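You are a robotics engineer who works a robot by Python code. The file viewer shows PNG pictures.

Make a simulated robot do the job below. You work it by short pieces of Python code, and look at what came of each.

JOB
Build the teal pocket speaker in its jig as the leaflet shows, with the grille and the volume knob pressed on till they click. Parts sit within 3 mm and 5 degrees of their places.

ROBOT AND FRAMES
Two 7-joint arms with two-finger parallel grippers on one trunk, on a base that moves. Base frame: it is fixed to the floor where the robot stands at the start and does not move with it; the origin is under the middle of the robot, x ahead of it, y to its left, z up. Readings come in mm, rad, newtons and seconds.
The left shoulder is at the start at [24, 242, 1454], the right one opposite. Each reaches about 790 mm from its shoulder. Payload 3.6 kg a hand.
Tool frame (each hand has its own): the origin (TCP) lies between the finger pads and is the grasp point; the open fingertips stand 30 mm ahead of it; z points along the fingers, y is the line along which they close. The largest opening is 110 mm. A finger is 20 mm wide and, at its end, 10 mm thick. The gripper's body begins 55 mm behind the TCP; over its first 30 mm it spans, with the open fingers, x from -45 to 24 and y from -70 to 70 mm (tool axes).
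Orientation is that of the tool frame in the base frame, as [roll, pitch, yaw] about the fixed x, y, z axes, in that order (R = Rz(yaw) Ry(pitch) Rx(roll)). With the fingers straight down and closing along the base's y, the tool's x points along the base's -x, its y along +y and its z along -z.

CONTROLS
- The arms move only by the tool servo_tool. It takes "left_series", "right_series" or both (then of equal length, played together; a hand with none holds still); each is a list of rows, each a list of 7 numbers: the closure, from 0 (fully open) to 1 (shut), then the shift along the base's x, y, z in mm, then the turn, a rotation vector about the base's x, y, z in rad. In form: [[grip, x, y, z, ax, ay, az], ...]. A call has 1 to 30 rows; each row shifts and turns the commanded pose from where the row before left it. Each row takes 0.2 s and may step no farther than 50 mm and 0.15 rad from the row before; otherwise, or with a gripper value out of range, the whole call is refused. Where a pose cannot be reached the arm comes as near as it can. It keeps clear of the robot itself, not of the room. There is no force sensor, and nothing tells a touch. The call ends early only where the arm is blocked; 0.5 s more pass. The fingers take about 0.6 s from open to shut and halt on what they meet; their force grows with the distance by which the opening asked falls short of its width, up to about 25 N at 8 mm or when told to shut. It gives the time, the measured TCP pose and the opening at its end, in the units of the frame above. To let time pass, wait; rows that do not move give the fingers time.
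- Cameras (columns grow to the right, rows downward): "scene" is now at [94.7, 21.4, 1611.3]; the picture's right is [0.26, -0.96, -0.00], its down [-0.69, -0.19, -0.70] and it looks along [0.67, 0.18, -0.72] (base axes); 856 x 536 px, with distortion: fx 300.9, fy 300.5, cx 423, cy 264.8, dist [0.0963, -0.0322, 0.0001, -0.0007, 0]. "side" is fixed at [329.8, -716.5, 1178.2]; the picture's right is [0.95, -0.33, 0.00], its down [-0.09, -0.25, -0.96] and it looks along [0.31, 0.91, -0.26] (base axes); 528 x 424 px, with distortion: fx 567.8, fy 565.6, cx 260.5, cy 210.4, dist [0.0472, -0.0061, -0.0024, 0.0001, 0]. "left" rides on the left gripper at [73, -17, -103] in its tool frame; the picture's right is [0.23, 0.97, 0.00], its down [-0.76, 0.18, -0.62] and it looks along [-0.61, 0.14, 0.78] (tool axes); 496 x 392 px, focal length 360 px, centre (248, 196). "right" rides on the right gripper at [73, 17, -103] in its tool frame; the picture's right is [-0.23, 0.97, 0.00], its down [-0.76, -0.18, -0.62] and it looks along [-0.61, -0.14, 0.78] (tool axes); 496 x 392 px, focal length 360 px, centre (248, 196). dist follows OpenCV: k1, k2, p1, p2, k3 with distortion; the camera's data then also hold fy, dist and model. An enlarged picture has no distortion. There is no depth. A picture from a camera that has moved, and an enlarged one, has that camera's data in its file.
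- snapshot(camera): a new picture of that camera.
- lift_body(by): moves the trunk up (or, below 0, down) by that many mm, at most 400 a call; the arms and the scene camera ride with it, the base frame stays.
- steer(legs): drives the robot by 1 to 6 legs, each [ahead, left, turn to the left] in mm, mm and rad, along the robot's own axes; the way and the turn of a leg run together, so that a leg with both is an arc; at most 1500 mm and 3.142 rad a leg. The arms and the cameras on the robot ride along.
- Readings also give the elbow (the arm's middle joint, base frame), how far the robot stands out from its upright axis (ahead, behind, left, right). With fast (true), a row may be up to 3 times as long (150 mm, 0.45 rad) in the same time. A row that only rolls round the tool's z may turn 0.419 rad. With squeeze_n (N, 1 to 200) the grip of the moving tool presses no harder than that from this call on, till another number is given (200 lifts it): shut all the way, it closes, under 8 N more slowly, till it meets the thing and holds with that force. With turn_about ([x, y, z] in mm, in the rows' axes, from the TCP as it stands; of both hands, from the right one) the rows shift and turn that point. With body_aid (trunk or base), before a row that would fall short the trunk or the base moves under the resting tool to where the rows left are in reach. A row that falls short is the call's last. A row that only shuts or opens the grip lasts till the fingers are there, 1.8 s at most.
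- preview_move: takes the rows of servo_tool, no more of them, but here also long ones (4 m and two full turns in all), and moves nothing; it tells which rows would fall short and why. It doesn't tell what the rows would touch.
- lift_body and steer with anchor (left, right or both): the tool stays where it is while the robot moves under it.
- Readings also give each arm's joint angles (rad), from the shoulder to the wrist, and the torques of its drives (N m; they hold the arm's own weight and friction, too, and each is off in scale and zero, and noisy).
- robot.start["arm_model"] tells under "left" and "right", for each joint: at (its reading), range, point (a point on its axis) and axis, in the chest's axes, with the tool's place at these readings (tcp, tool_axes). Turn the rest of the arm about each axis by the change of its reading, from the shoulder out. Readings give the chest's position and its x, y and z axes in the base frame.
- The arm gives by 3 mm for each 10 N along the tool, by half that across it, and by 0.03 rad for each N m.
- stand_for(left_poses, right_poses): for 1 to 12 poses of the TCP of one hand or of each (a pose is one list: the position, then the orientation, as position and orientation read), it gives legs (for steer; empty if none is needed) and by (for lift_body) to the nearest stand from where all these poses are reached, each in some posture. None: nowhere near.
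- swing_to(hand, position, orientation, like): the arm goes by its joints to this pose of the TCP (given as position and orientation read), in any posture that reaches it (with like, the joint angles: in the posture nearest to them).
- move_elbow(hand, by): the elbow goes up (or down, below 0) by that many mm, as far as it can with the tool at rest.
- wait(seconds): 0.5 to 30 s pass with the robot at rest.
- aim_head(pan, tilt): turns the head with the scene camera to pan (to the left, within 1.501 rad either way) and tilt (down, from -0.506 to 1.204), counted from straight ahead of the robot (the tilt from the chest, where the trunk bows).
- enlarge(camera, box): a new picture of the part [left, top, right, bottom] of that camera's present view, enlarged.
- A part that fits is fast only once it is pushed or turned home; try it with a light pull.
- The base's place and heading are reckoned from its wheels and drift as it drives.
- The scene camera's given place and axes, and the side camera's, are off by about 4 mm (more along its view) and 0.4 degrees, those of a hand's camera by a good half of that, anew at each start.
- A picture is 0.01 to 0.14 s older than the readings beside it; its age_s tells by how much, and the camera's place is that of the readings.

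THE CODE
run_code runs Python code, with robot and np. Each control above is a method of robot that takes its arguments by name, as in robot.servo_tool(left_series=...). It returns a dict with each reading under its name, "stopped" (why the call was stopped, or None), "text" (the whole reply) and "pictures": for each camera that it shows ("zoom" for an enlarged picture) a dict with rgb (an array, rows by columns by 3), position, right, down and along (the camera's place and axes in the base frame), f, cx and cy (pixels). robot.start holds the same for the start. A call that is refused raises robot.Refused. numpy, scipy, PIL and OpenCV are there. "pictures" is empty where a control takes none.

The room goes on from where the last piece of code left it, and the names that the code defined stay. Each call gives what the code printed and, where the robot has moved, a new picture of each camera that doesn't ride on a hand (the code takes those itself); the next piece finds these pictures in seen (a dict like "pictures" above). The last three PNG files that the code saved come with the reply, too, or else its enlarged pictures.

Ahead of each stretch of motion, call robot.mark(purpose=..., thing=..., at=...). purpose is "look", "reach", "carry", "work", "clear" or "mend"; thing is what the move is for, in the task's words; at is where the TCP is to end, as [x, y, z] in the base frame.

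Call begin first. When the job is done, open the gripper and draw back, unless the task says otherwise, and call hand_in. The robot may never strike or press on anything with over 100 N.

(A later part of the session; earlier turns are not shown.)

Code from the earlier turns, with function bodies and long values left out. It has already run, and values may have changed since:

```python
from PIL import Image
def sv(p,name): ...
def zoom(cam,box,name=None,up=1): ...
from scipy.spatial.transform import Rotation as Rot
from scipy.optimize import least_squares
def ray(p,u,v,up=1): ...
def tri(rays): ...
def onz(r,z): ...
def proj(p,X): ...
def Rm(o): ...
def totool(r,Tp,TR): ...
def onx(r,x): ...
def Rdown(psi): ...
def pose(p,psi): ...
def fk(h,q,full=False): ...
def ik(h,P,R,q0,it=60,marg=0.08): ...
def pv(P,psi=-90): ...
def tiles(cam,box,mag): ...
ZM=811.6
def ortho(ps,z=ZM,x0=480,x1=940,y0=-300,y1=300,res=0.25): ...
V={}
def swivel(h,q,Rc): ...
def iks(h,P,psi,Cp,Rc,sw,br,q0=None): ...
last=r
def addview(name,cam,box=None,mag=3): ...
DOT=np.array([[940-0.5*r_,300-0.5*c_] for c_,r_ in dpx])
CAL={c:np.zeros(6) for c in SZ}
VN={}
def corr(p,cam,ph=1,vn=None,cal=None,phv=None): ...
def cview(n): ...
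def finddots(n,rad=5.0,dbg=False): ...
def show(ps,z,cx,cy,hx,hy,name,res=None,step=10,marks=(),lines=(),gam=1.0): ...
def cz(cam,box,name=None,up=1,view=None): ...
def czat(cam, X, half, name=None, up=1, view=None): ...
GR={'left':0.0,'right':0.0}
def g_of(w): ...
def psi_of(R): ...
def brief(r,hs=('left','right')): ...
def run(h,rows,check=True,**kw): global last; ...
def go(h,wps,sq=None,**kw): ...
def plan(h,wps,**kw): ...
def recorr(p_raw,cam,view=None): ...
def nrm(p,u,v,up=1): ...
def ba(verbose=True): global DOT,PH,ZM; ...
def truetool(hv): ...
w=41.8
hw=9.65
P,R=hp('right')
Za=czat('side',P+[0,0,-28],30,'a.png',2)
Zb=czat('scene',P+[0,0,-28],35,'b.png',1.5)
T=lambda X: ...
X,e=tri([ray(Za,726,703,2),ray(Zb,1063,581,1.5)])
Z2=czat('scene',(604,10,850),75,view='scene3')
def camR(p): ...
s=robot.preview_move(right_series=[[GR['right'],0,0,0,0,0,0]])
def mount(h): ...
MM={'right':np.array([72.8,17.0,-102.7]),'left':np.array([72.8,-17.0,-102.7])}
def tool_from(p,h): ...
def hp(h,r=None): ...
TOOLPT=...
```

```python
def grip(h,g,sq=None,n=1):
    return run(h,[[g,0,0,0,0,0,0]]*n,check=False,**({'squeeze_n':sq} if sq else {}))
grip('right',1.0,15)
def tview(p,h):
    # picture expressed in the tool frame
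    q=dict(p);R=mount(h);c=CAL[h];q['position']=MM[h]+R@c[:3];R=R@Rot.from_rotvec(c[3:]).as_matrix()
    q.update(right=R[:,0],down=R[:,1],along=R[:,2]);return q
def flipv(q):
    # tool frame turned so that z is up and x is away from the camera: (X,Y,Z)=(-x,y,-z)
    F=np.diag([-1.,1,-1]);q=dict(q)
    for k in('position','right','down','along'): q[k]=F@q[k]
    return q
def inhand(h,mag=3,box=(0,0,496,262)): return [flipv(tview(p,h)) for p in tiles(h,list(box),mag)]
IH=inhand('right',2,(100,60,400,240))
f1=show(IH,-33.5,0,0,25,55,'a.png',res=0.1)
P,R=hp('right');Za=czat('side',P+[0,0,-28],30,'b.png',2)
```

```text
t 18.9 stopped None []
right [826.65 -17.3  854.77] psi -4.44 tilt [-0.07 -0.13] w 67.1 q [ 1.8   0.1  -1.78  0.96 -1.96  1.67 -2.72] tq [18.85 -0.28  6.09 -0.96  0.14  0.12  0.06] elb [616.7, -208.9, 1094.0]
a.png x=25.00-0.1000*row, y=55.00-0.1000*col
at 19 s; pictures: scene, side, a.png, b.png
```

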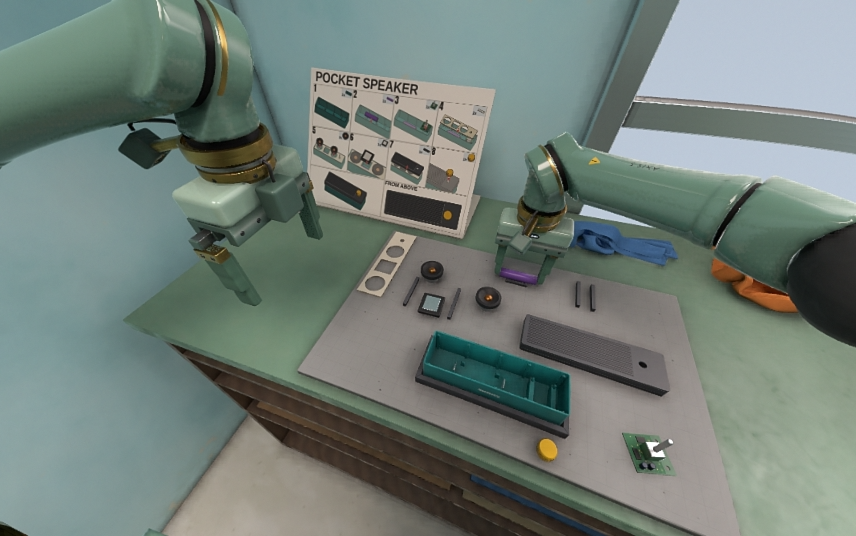

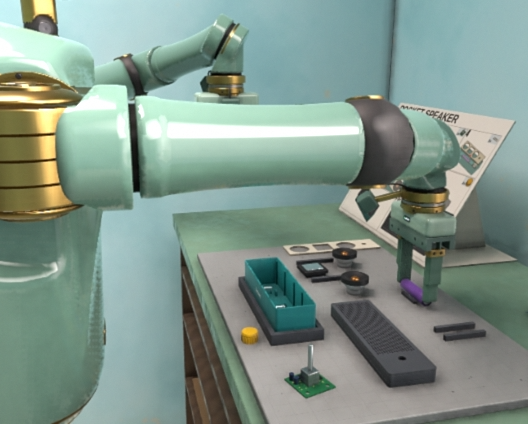

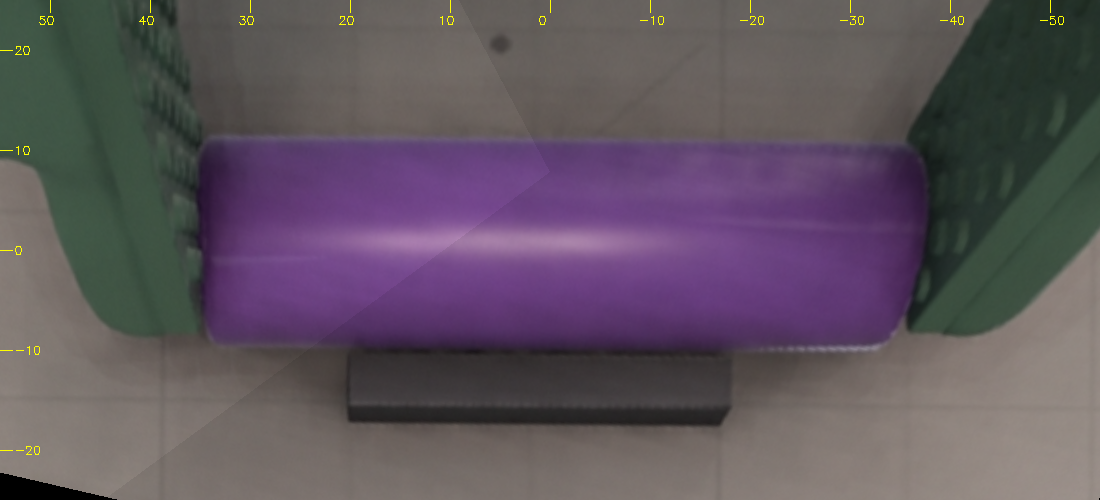

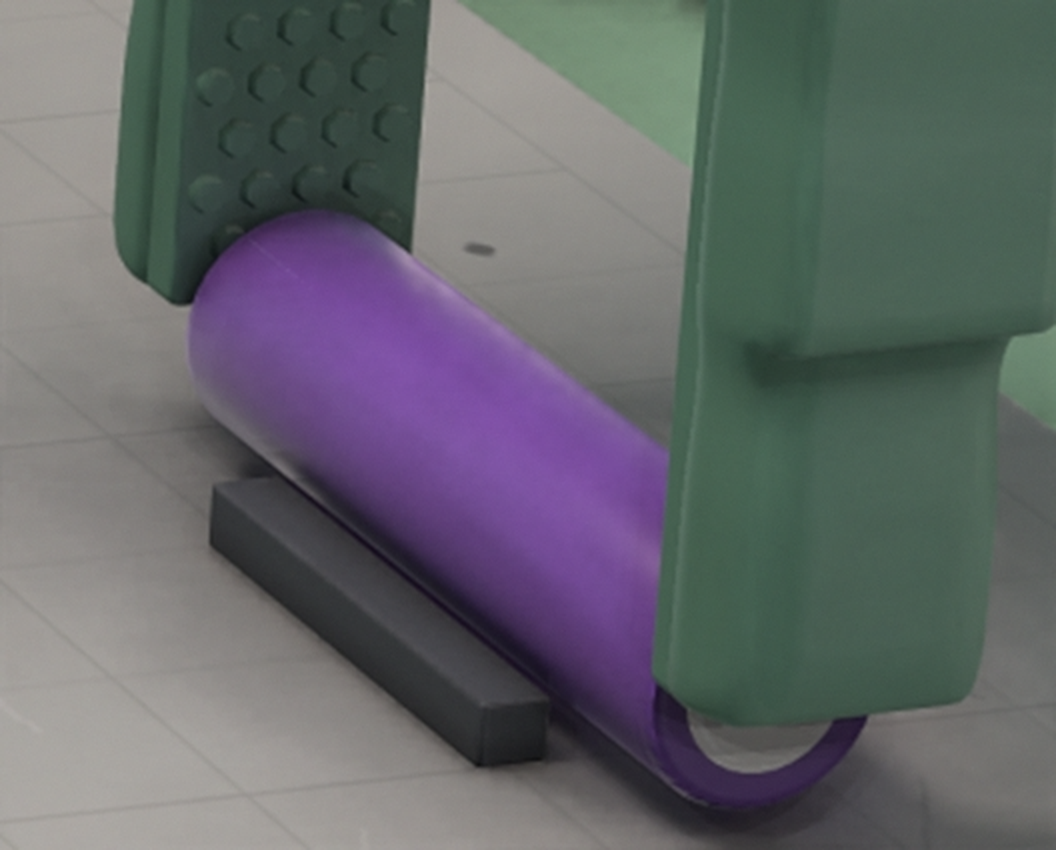

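```python
def resect(n,rad=2.5):
    v=V[n];VN[n]=np.zeros(6);k=finddots(n,rad);v['dots'].pop(8,None) if rad>3 else None
    if not v['dots']: print(n,'no dots');return
    p=v['t'][0];pos0=np.array(p['position'],float);R0=camR(p);I=list(v['dots']);ob=np.array([v['dots'][i][:2] for i in I])
    pr=[.5]*3+[.0006 if v['cam']=='scene' else .0012]*3
    def f(vn):
        c=CAL[v['cam']]+vn;Q=(np.c_[DOT[I],np.full(len(I),ZM)]-pos0-R0@c[:3])@(R0@Rot.from_rotvec(c[3:]).as_matrix())
        return np.r_[(Q[:,:2]-ob*Q[:,2:]).ravel()/0.06,vn/pr]
    o=least_squares(f,np.zeros(6),loss='soft_l1',f_scale=2,x_scale=pr);VN[n]=o.x
    print(n,len(I),'dots; max res %.2f'%(np.abs(o.fun[:-6]).max()*0.06),'vn',o.x[:3],o.x[3:]*1000)
NV=[10]
def look(cam,box=None,mag=None):
    NV[0]+=1;n=cam+str(NV[0])
    if cam=='scene': addview(n,cam,box or [295,225,740,536],mag or 3)
    else: addview(n,cam,box,mag or 2.5)
    resect(n)
    if cam!='scene':
        P,R=truetool(n);print('  true tool',P,'psi %.2f'%psi_of(R),'tilt',np.degrees(R[:2,2]),' given',V[n]['P'])
    return n
ns=look('scene')
Z2=czat('scene',(606,30,830),45,'a.png',1.5,view=ns)
Z3=czat('side',(604,10,840),50)
Z4=czat('scene',(604,10,850),75,view=ns)
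fb=show([Z4],ZM+48.2,604,10,45,105,'b.png',res=0.15)
```

```text
scene11 21 dots; max res 0.07 vn [ 0.22 -0.    0.21] [ 0.05 -0.01 -0.12]
b.png x=649.00-0.1500*row, y=115.00-0.1500*col
at 19 s; pictures: a.png, b.png
```

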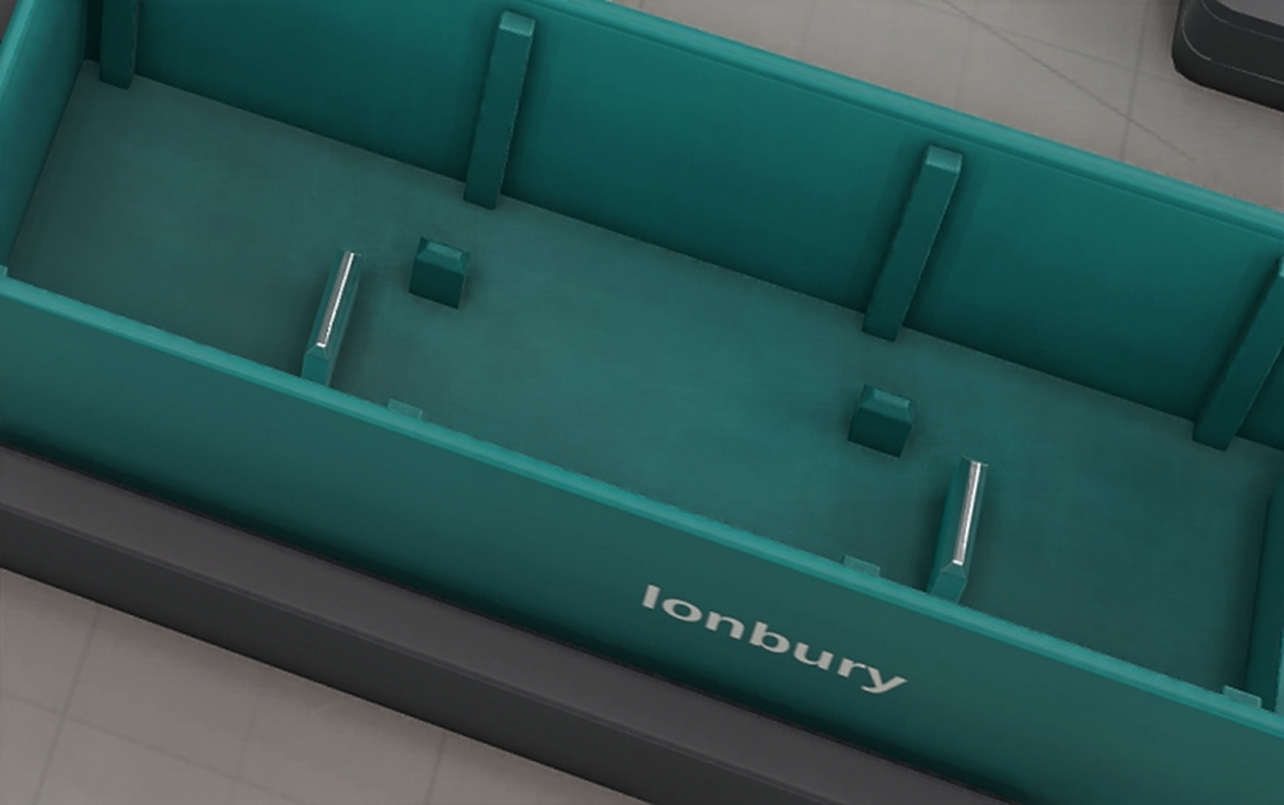

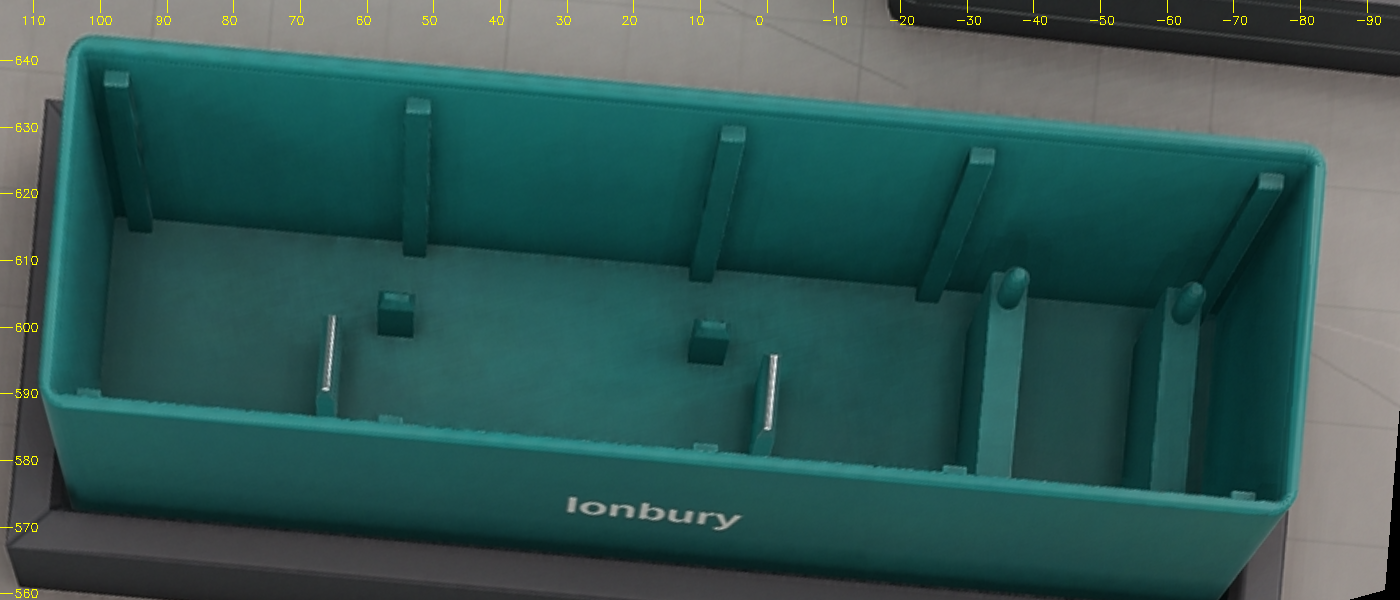

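```python
D5=czat('side',(604,10,840),50,'a.png',2.4)
def rfrom(p,X): o=np.array(p['position']);d=np.array(X)-o;return o,d/np.linalg.norm(d)
ft={'contact L far top':[(Z2,349,252,1.5),(D5,570,408,2.4)],'contact R far top':[(Z2,976,462,1.5),(D5,762,688,2.4)],'contact R near top':[(Z2,957,562,1.5),(D5,641,700,2.4)],
'lug L foot':[(Z2,459,307,1.5),(D5,633,552,2.4)],'rib2 foot':[(Z2,495,209,1.5),(D5,758,543,2.4)],'rib2 top':[(Z2,531,36,1.5),(D5,763,184,2.4)],'rib3 top':[(Z2,958,171,1.5),(D5,898,358,2.4)]}
FT={}
for k,v in ft.items(): FT[k],e=tri([ray(*a) for a in v]);print(k,FT[k],'h %.2f'%(FT[k][2]-ZM),e)
# rim: outer edges from the rectified picture
E=[fb(*a) for a in [(100,36),(1300,141),(70,409),(1270,514),(64,70),(41,380),(1325,170),(1298,490)]]
for e in E: print(e)
print('rim corner heights',tri([rfrom(Z4,fb(1292,507)),ray(D5,636,735,2.4)]),tri([rfrom(Z4,fb(1320,150)),ray(D5,1222,668,2.4)]))
```

```text
contact L far top [617.43  65.86 827.98] h 17.19 [0.1, 0.1]
contact R far top [611.13  -5.66 828.04] h 17.25 [0.0, 0.0]
contact R near top [599.14  -4.53 828.13] h 17.34 [0.2, 0.2]
lug L foot [619.64  52.43 816.95] h 6.16 [0.2, 0.2]
rib2 foot [632.83  50.38 816.97] h 6.18 [0.2, 0.2]
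rib2 top [632.95  50.48 856.92] h 46.13 [0.3, 0.3]
rib3 top [628.75   3.13 856.83] h 46.04 [0.4, 0.4]
[643.6  100.   858.99]
[627.85 -80.   858.99]
[587.65 104.5  858.99]
[571.9  -75.5  858.99]
[638.5  105.4  858.99]
[592.   108.85 858.99]
[623.5  -83.75 858.99]
[575.5  -79.7  858.99]
rim corner heights (array([571.35, -77.89, 861.19]), [0.6, 0.6]) (array([624.78, -82.08, 861.31]), [0.3, 0.3])
at 19 s; pictures: a.png
```

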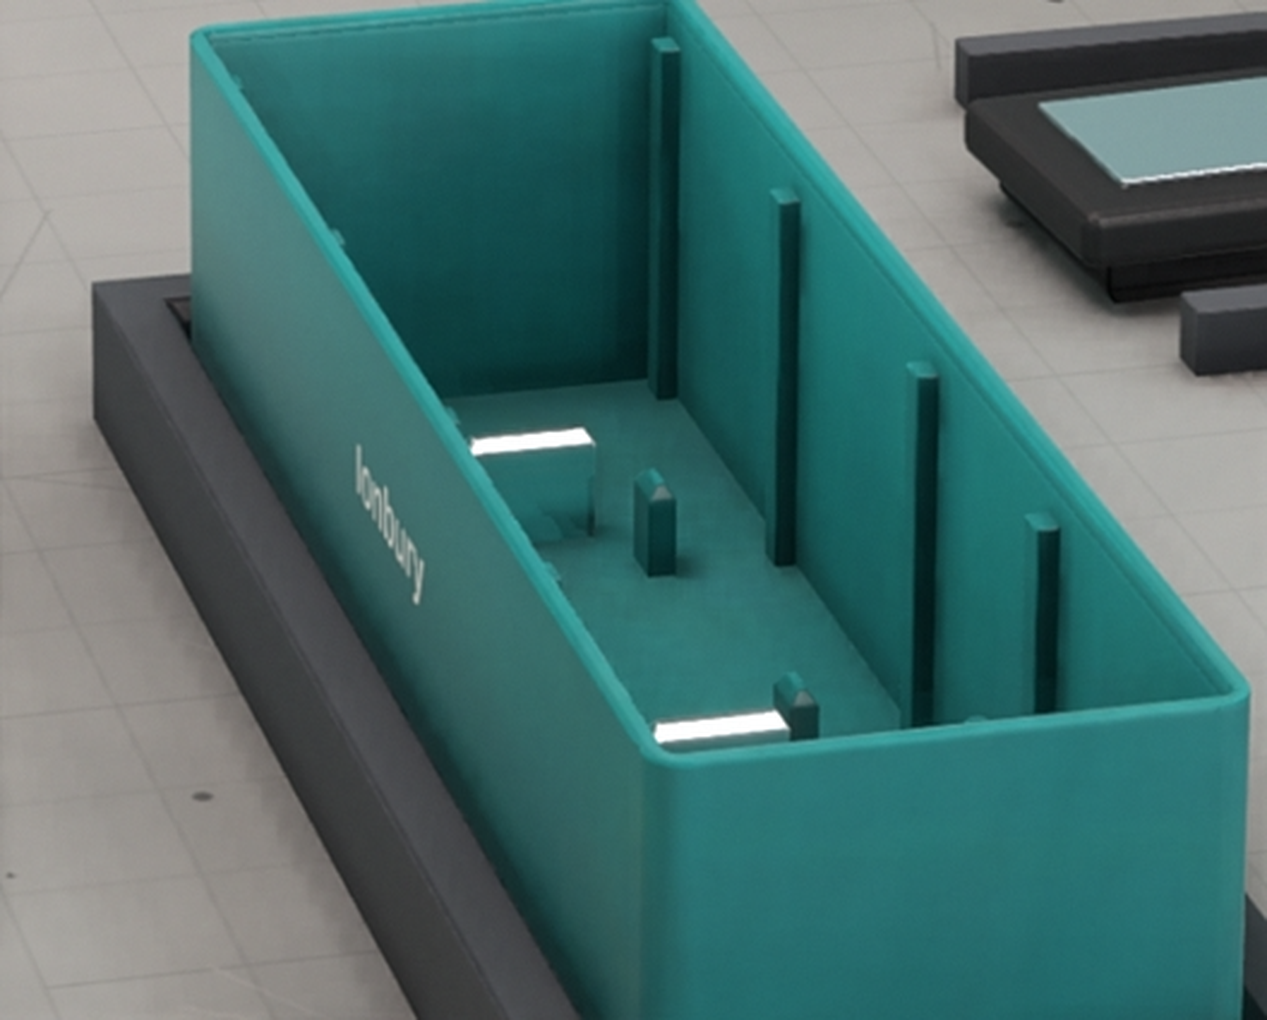

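```python
ft={'contact L far top':[(Z2,349,252,1.5),(D5,586,429,2.4)],'contact R far top':[(Z2,976,462,1.5),(D5,780,712,2.4)],'contact R near top':[(Z2,957,562,1.5),(D5,657,724,2.4)],
'lug L foot':[(Z2,459,307,1.5),(D5,649,576,2.4)],'rib2 foot':[(Z2,495,209,1.5),(D5,776,566,2.4)],'rib2 top':[(Z2,531,36,1.5),(D5,780,204,2.4)],'rib3 top':[(Z2,958,171,1.5),(D5,916,378,2.4)]}
for k,v in ft.items(): FT[k],e=tri([ray(*a) for a in v]);print(k,FT[k],'h %.2f'%(FT[k][2]-ZM),e)
print('rim corner heights',tri([rfrom(Z4,fb(1292,507)),ray(D5,652,760,2.4)]),tri([rfrom(Z4,fb(1320,150)),ray(D5,1247,690,2.4)]))
print(onz(ray(Z2,322,346,1.5),FT['contact L far top'][2]))
U=np.array([np.sin(np.radians(5.0)),np.cos(np.radians(5.0)),0]);W_=np.array([U[1],-U[0],0])
E=np.array(E)
print('v edges',E[:4]@W_,'u edges',E[4:]@U)
for k in FT: print(k,'u %.2f v %.2f'%(FT[k]@U,FT[k]@W_))
```

```text
contact L far top [619.06  65.89 825.27] h 14.48 [0.1, 0.1]
contact R far top [612.69  -6.09 825.35] h 14.56 [0.2, 0.2]
contact R near top [600.53  -4.93 825.5 ] h 14.71 [0.0, 0.0]
lug L foot [621.3   52.38 813.97] h 3.17 [0.0, 0.0]
rib2 foot [634.65  50.31 814.03] h 3.24 [0.0, 0.0]
rib2 top [634.66  50.41 854.41] h 43.62 [0.1, 0.1]
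rib3 top [630.34   2.77 854.53] h 43.74 [0.2, 0.2]
rim corner heights (array([572.46, -78.68, 858.96]), [0.5, 0.5]) (array([626.5 , -82.98, 859.11]), [0.1, 0.1])
[606.95  66.73 825.27]
v edges [632.44 632.43 576.31 576.3 ] u edges [160.65 160.03 -29.09 -29.24]
contact L far top u 119.59 v 610.96
contact R far top u 47.33 v 610.89
contact R near top u 47.42 v 598.67
lug L foot u 106.33 v 614.37
rib2 foot u 105.43 v 627.85
rib2 top u 105.53 v 627.85
rib3 top u 57.70 v 627.70
at 19 s; pictures: none, as the robot has not moved
```

```python
def SH(u,v,z): return u*U+v*W_+np.array([0,0,z])
def toSH(X): return np.array([X@U,X@W_,X[2]])
robot.mark(purpose='carry',thing='the battery',at=[609.3,30.5,857])
P,R=hp('right')
go('right',[((P[0],P[1],925),None,None,25),(SH(83.45,604.3,925),-4.8,None),(SH(83.45,604.3,872),None,None,16)],blend=30)
nr=look('right')
P,R=truetool(nr);print(toSH(P))
Za=czat('side',P+[0,0,-35],50,'a.png',2)
Zb=czat('scene',P+[0,0,-38],45,'b.png',1.5)
Zc=cz('right',[60,40,440,270],'c.png',2.4,view=nr)
```

```text
14 rows
t 22.1 stopped None []
right [608.71  32.88 871.63] psi -4.91 tilt [0.13 0.08] w 67.1 q [ 1.83  0.25 -1.71  1.94 -2.13  1.73 -1.89] tq [13.68 -0.01  7.3   0.36  0.09  0.03  0.12] elb [612.3, -255.5, 1101.3]
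right12 1 dots; max res 0.01 vn [-1.22  0.42  0.75] [-0.57 -1.24 -0.  ]
  true tool [609.09  31.3  871.34] psi -4.95 tilt [0.14 0.02]  given [608.71  32.88 871.63]
[ 84.27 604.05 871.34]
at 22 s; pictures: scene, side, a.png, b.png, c.png
```

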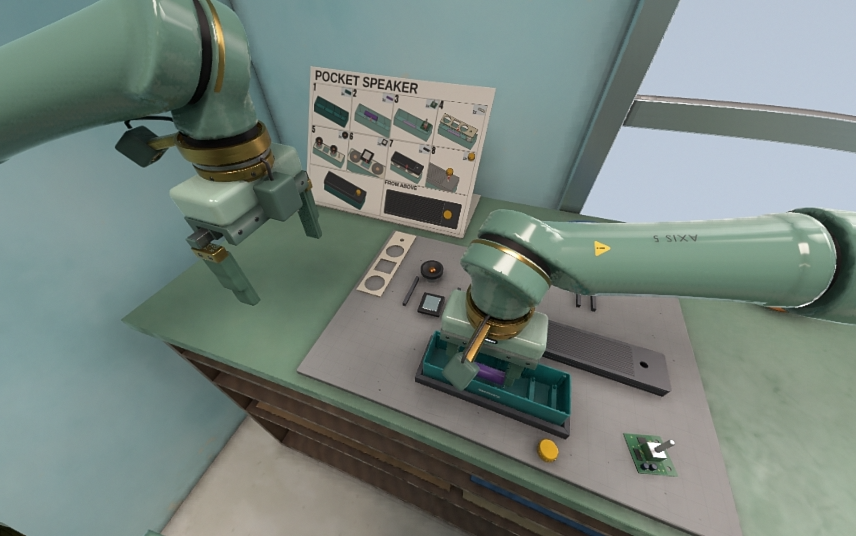

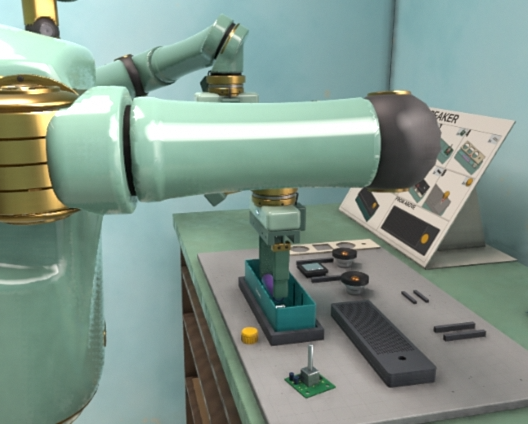

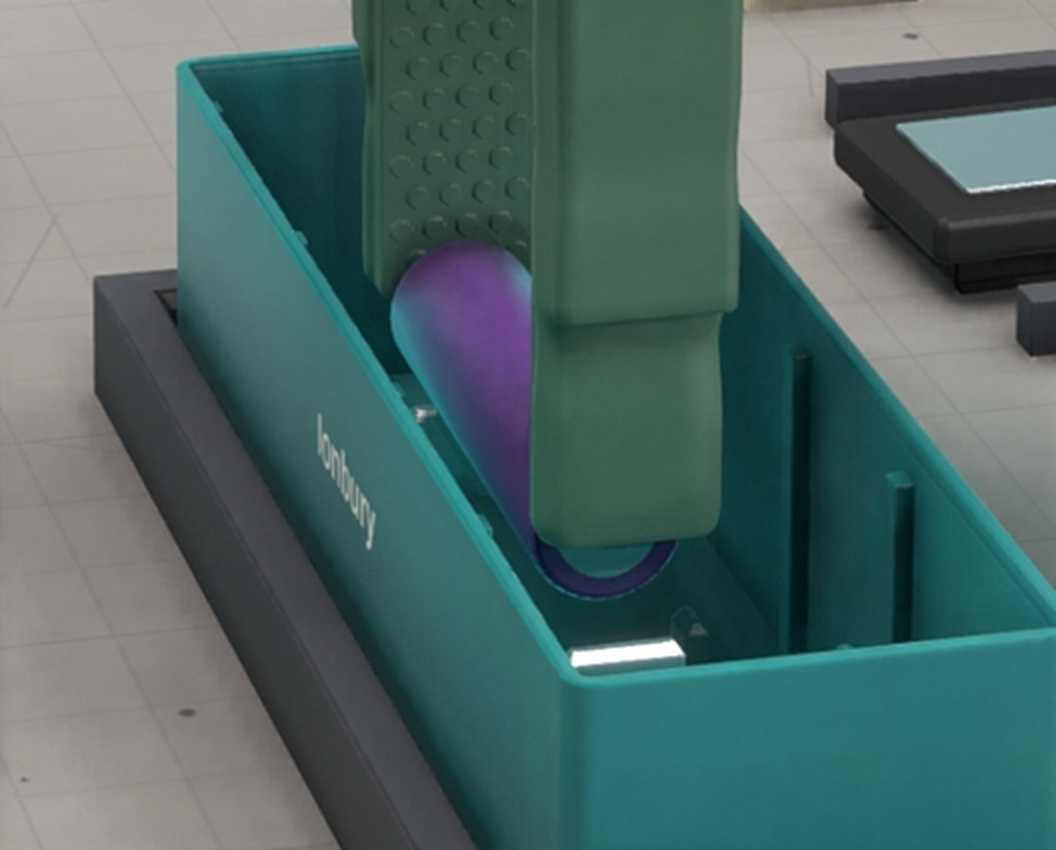

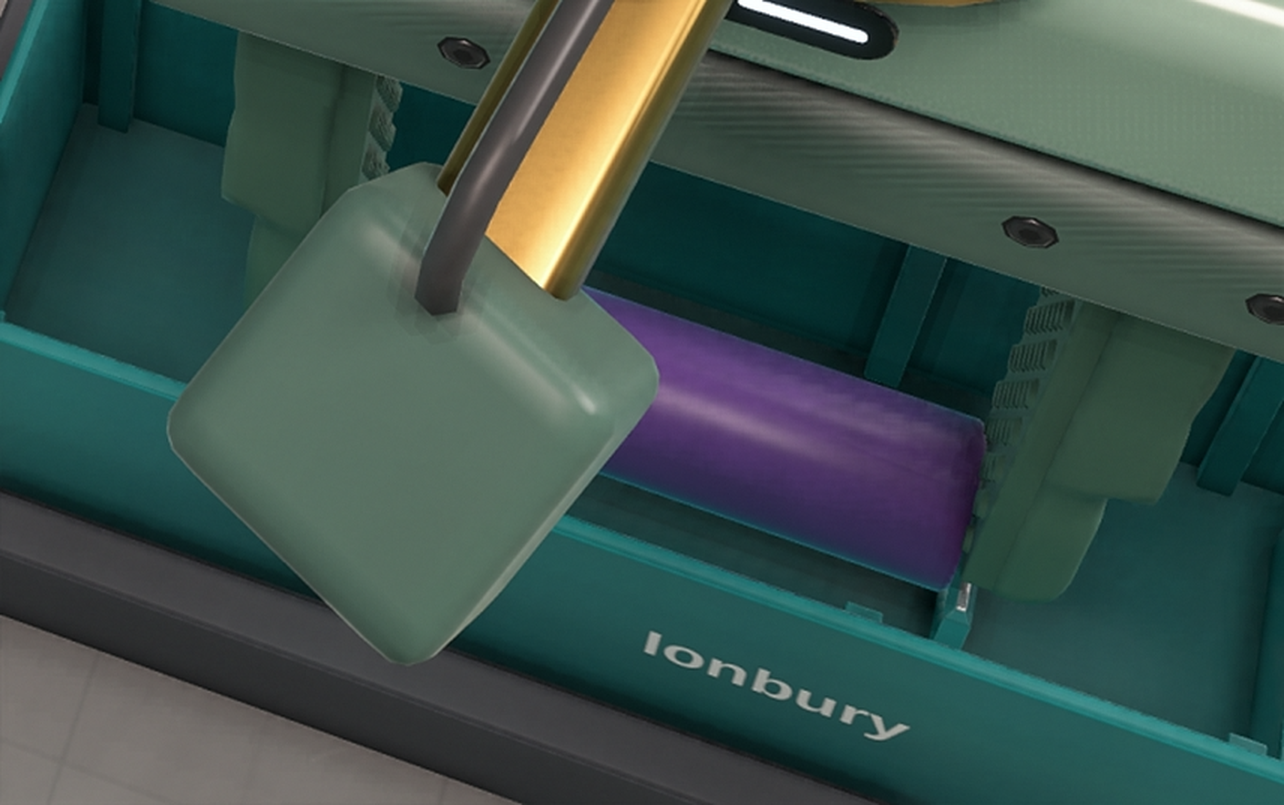

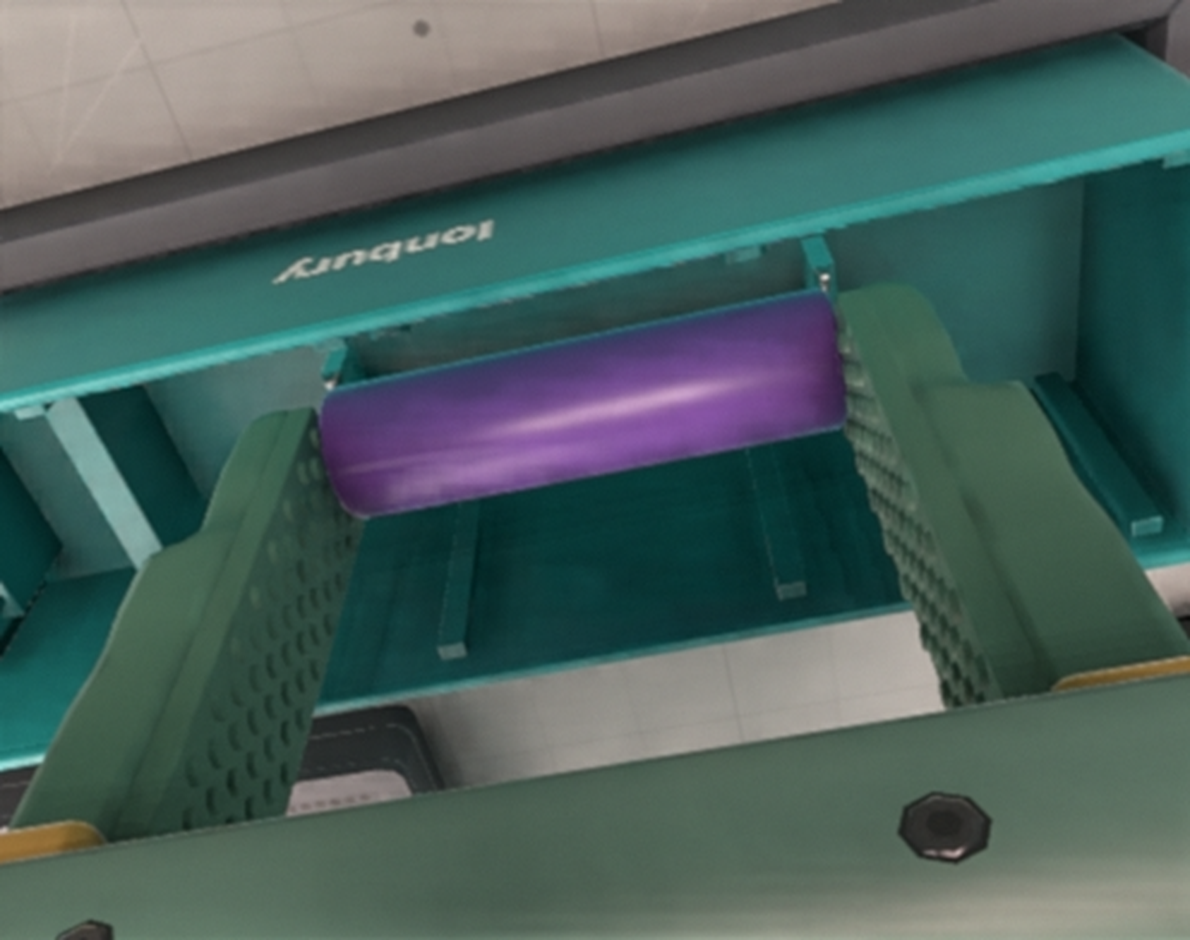

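```python
def locate(h,pic,obs,up,pr_t=0.8,pr_r=0.0012,sig=0.15):
    # tool pose from known world points seen in the hand camera
    raw=robot.snapshot(camera=h)['pictures'][h];pos0=np.array(raw['position'],float);R0=camR(raw)
    ob=np.array([nrm(pic,u,v,up) for u,v,_ in obs]);X=np.array([o[2] for o in obs])
    def f(vn):
        c=CAL[h]+vn;Q=(X-pos0-R0@c[:3])@(R0@Rot.from_rotvec(c[3:]).as_matrix())
        return np.r_[(Q[:,:2]-ob*Q[:,2:]).ravel()/sig,vn[:3]/pr_t,vn[3:]/pr_r]
    o=least_squares(f,np.zeros(6),x_scale=[1,1,1,.001,.001,.001]);vn=o.x
    P,R=tool_from(raw,h);dR=Rot.from_rotvec(R0@vn[3:]).as_matrix()
    Pt=pos0+R0@vn[:3]+dR@(P-pos0);Rt=dR@R
    print('res',o.fun[:-6]*sig,'\n tool SH',toSH(Pt),'psi %.2f'%psi_of(Rt),'tilt',np.degrees(Rt[:2,2]),'given SH',toSH(P));return Pt,Rt
Pt,Rt=locate('right',Zc,[(824,277,SH(119.6,598.7,825.35)),(330,384,SH(47.4,598.7,825.35)),(804,582,SH(109.0,627.8,854.5)),(441,646,SH(57.7,627.8,854.5)),(779,585,SH(105.5,627.8,854.5))],2.4)
ns=look('scene');Zb=czat('scene',P+[0,0,-38],45,view=ns)
print('dot17',DOT[17],V[ns]['dots'].keys())
IH=inhand('right',2,(100,60,400,240))
f1=show(IH,-33.5,0,0,25,55,'a.png',res=0.1)
Image.fromarray(Zb['rgb']).resize((1284,805),Image.LANCZOS).save('b.png')
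```

```text
res [ 0.13 -0.08  0.27 -0.14 -0.08 -0.07 -0.19  0.15 -0.2   0.16] 
 tool SH [ 83.88 603.71 871.85] psi -4.97 tilt [0.14 0.1 ] given SH [ 85.8  603.52 871.63]
scene13 16 dots; max res 0.08 vn [ 0.18 -0.03  0.22] [ 0.04  0.06 -0.17]
dot17 [562.    8.5] dict_keys([3, 4, 6, 7, 8, 10, 11, 12, 13, 14, 15, 16, 19, 20, 21, 22])
a.png x=25.00-0.1000*row, y=55.00-0.1000*col
at 22 s; pictures: a.png, b.png
```

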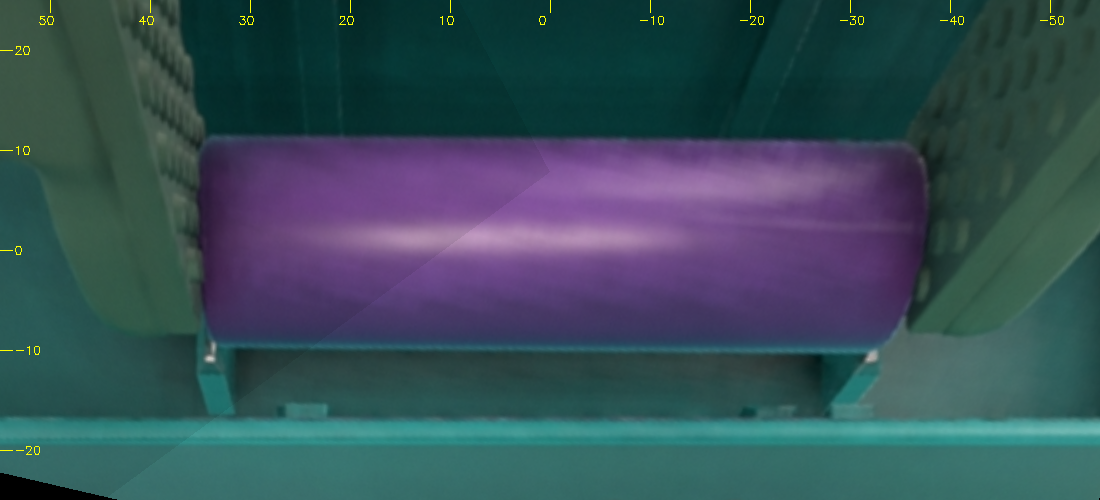

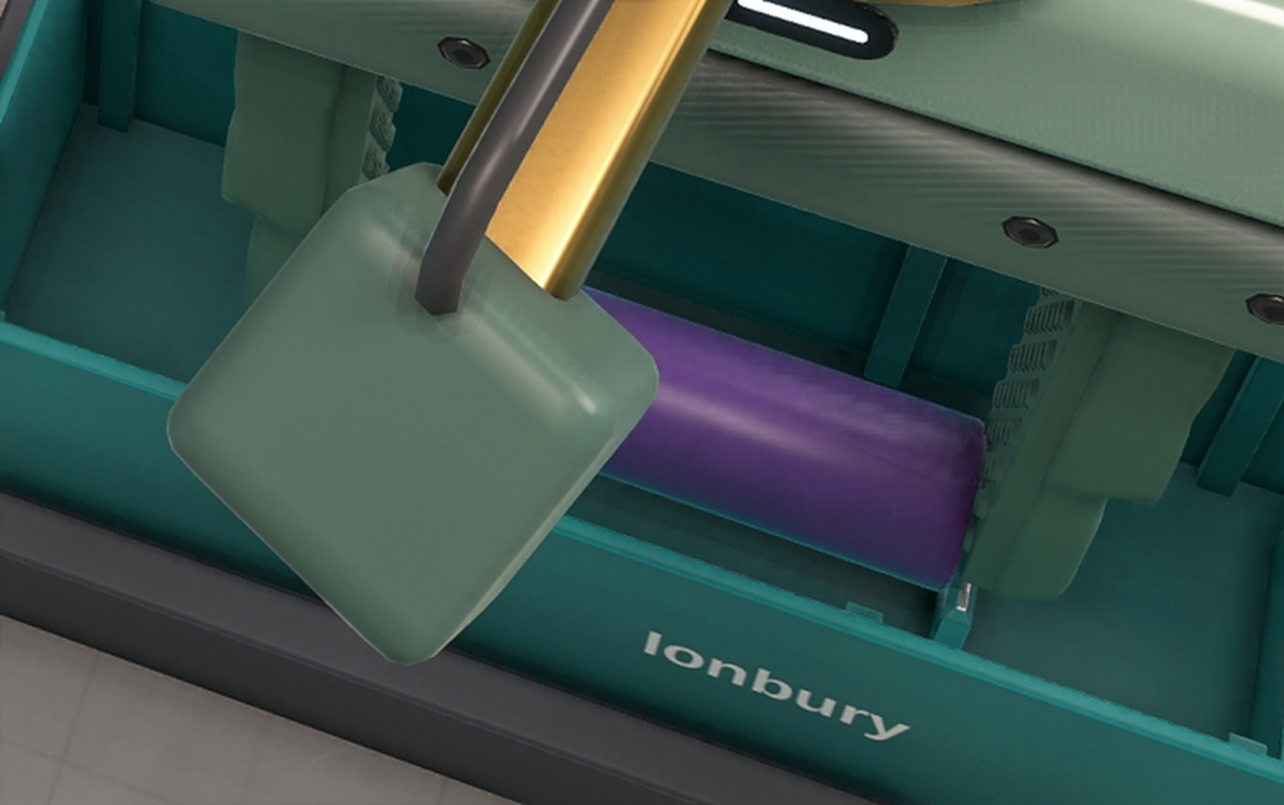

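```python
EST={'right':(Pt,Rt),'left':truetool('left1')}
def go(h,wps,sq=None,**kw):
    rows=plan(h,wps,start=EST[h],**kw);print(len(rows),'rows')
    r=run(h,rows,**({'squeeze_n':sq} if sq else {}))
    if r is not None:
        P,R=EST[h]
        for w_ in rows: P=P+w_[1:4];R=Rot.from_rotvec(w_[4:]).as_matrix()@R
        EST[h]=(P,R);Pg,Rg=hp(h)
        print(' aim',P,'SH',toSH(P),'| cam-aim',Pg-P,'read-aim',np.array(r[h+'_position'])-P,'rot',np.degrees(Rot.from_matrix(Rg@R.T).as_rotvec()))
    return r
go('right',[(SH(83.45,604.2,866),-4.6,None,5),(SH(83.45,604.2,857.0),None,None,4)])
P=EST['right'][0]
Za=czat('side',P+[0,0,-25],45,'a.png',2)
Zc=cz('right',[60,40,440,270],'c.png',2.4)
```

```text
4 rows
t 23.2 stopped None []
right [608.18  30.4  857.31] psi -5.00 tilt [0.14 0.16] w 67.1 q [ 1.8   0.25 -1.73  1.94 -2.15  1.71 -1.88] tq [14.4   0.33  7.27  0.87  0.3   0.17  0.09] elb [613.1, -253.8, 1093.4]
 aim [609.17  30.47 857.  ] SH [ 83.45 604.2  857.  ] | cam-aim [-0.99 -0.07  0.31] read-aim [-0.77  0.23  0.5 ] rot [ 0.16 -0.14 -0.4 ]
at 23 s; pictures: scene, side, a.png, c.png
```

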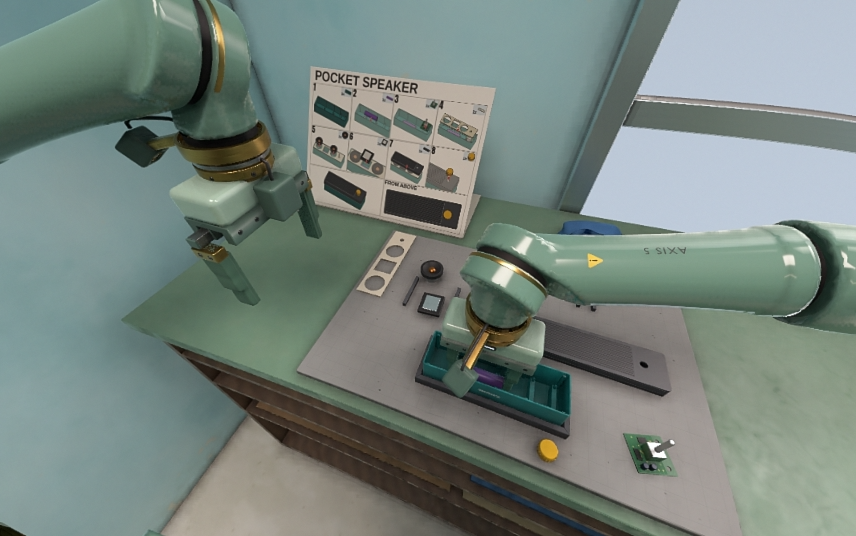

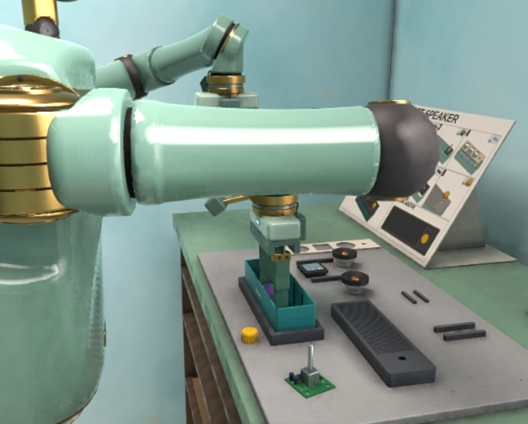

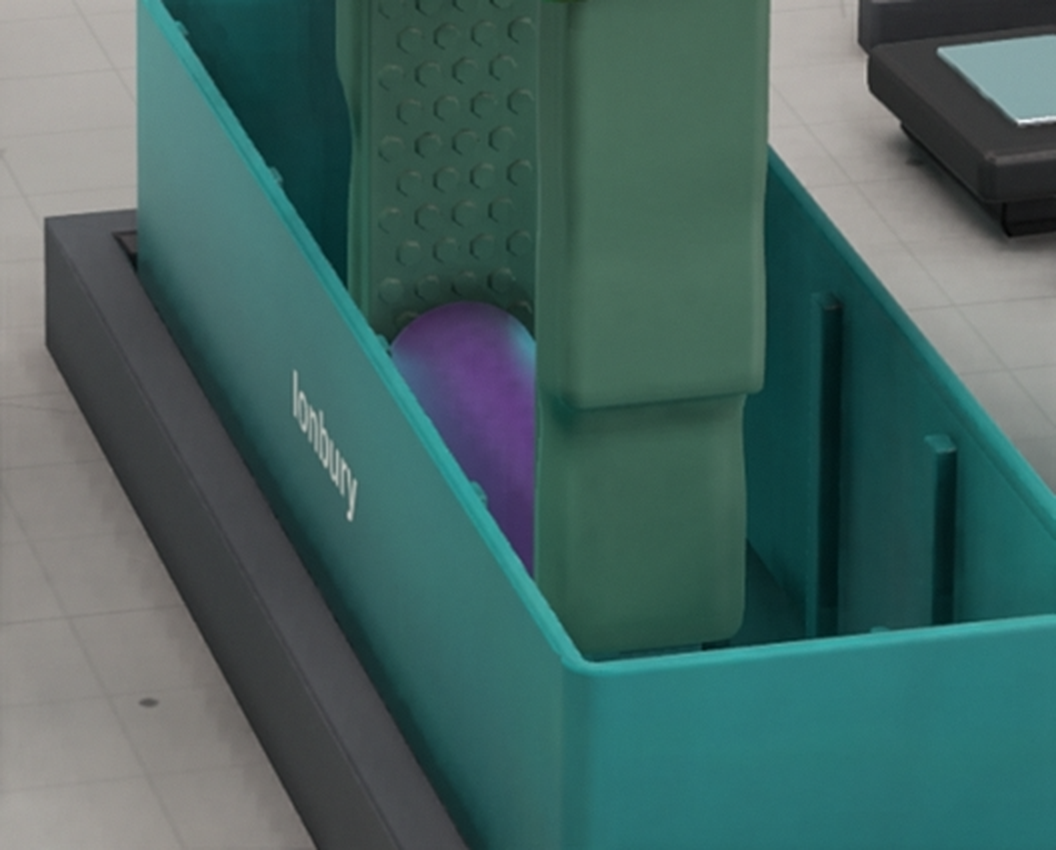

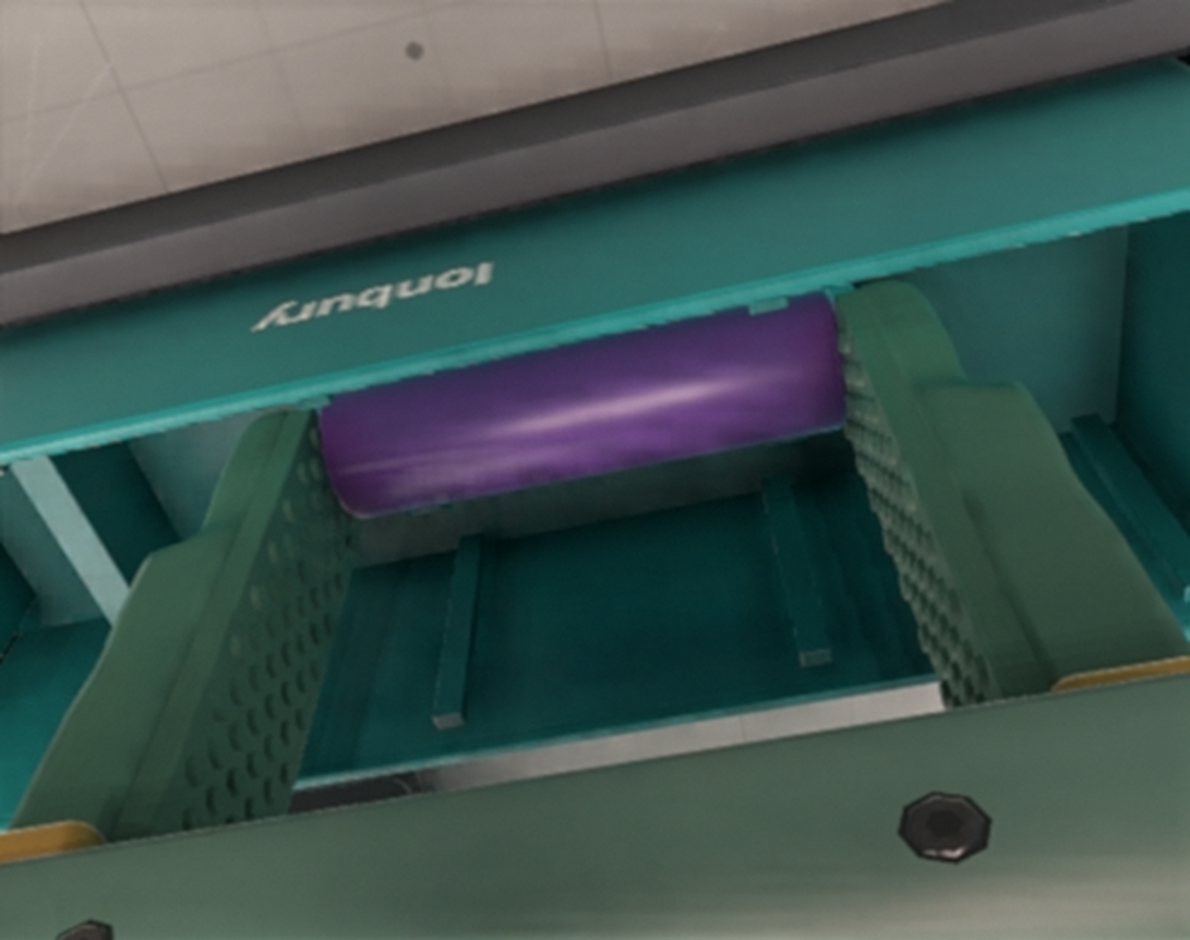

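```python
ns=look('scene')
Z5=czat('scene',(573,-183,825),38,'a.png',1.5,view=ns)
D6=czat('side',(573,-183,832),36,'b.png',2)
# pegs from the earlier views
Z6=[p for p in cview('scene2')]
fp=show(Z6,839,606,-55,32,40,'c.png',res=0.07)
```

```text
scene14 16 dots; max res 0.07 vn [0.2  0.05 0.08] [ 0.09  0.01 -0.15]
c.png x=638.00-0.0700*row, y=-15.00-0.0700*col
at 23 s; pictures: a.png, b.png, c.png
```

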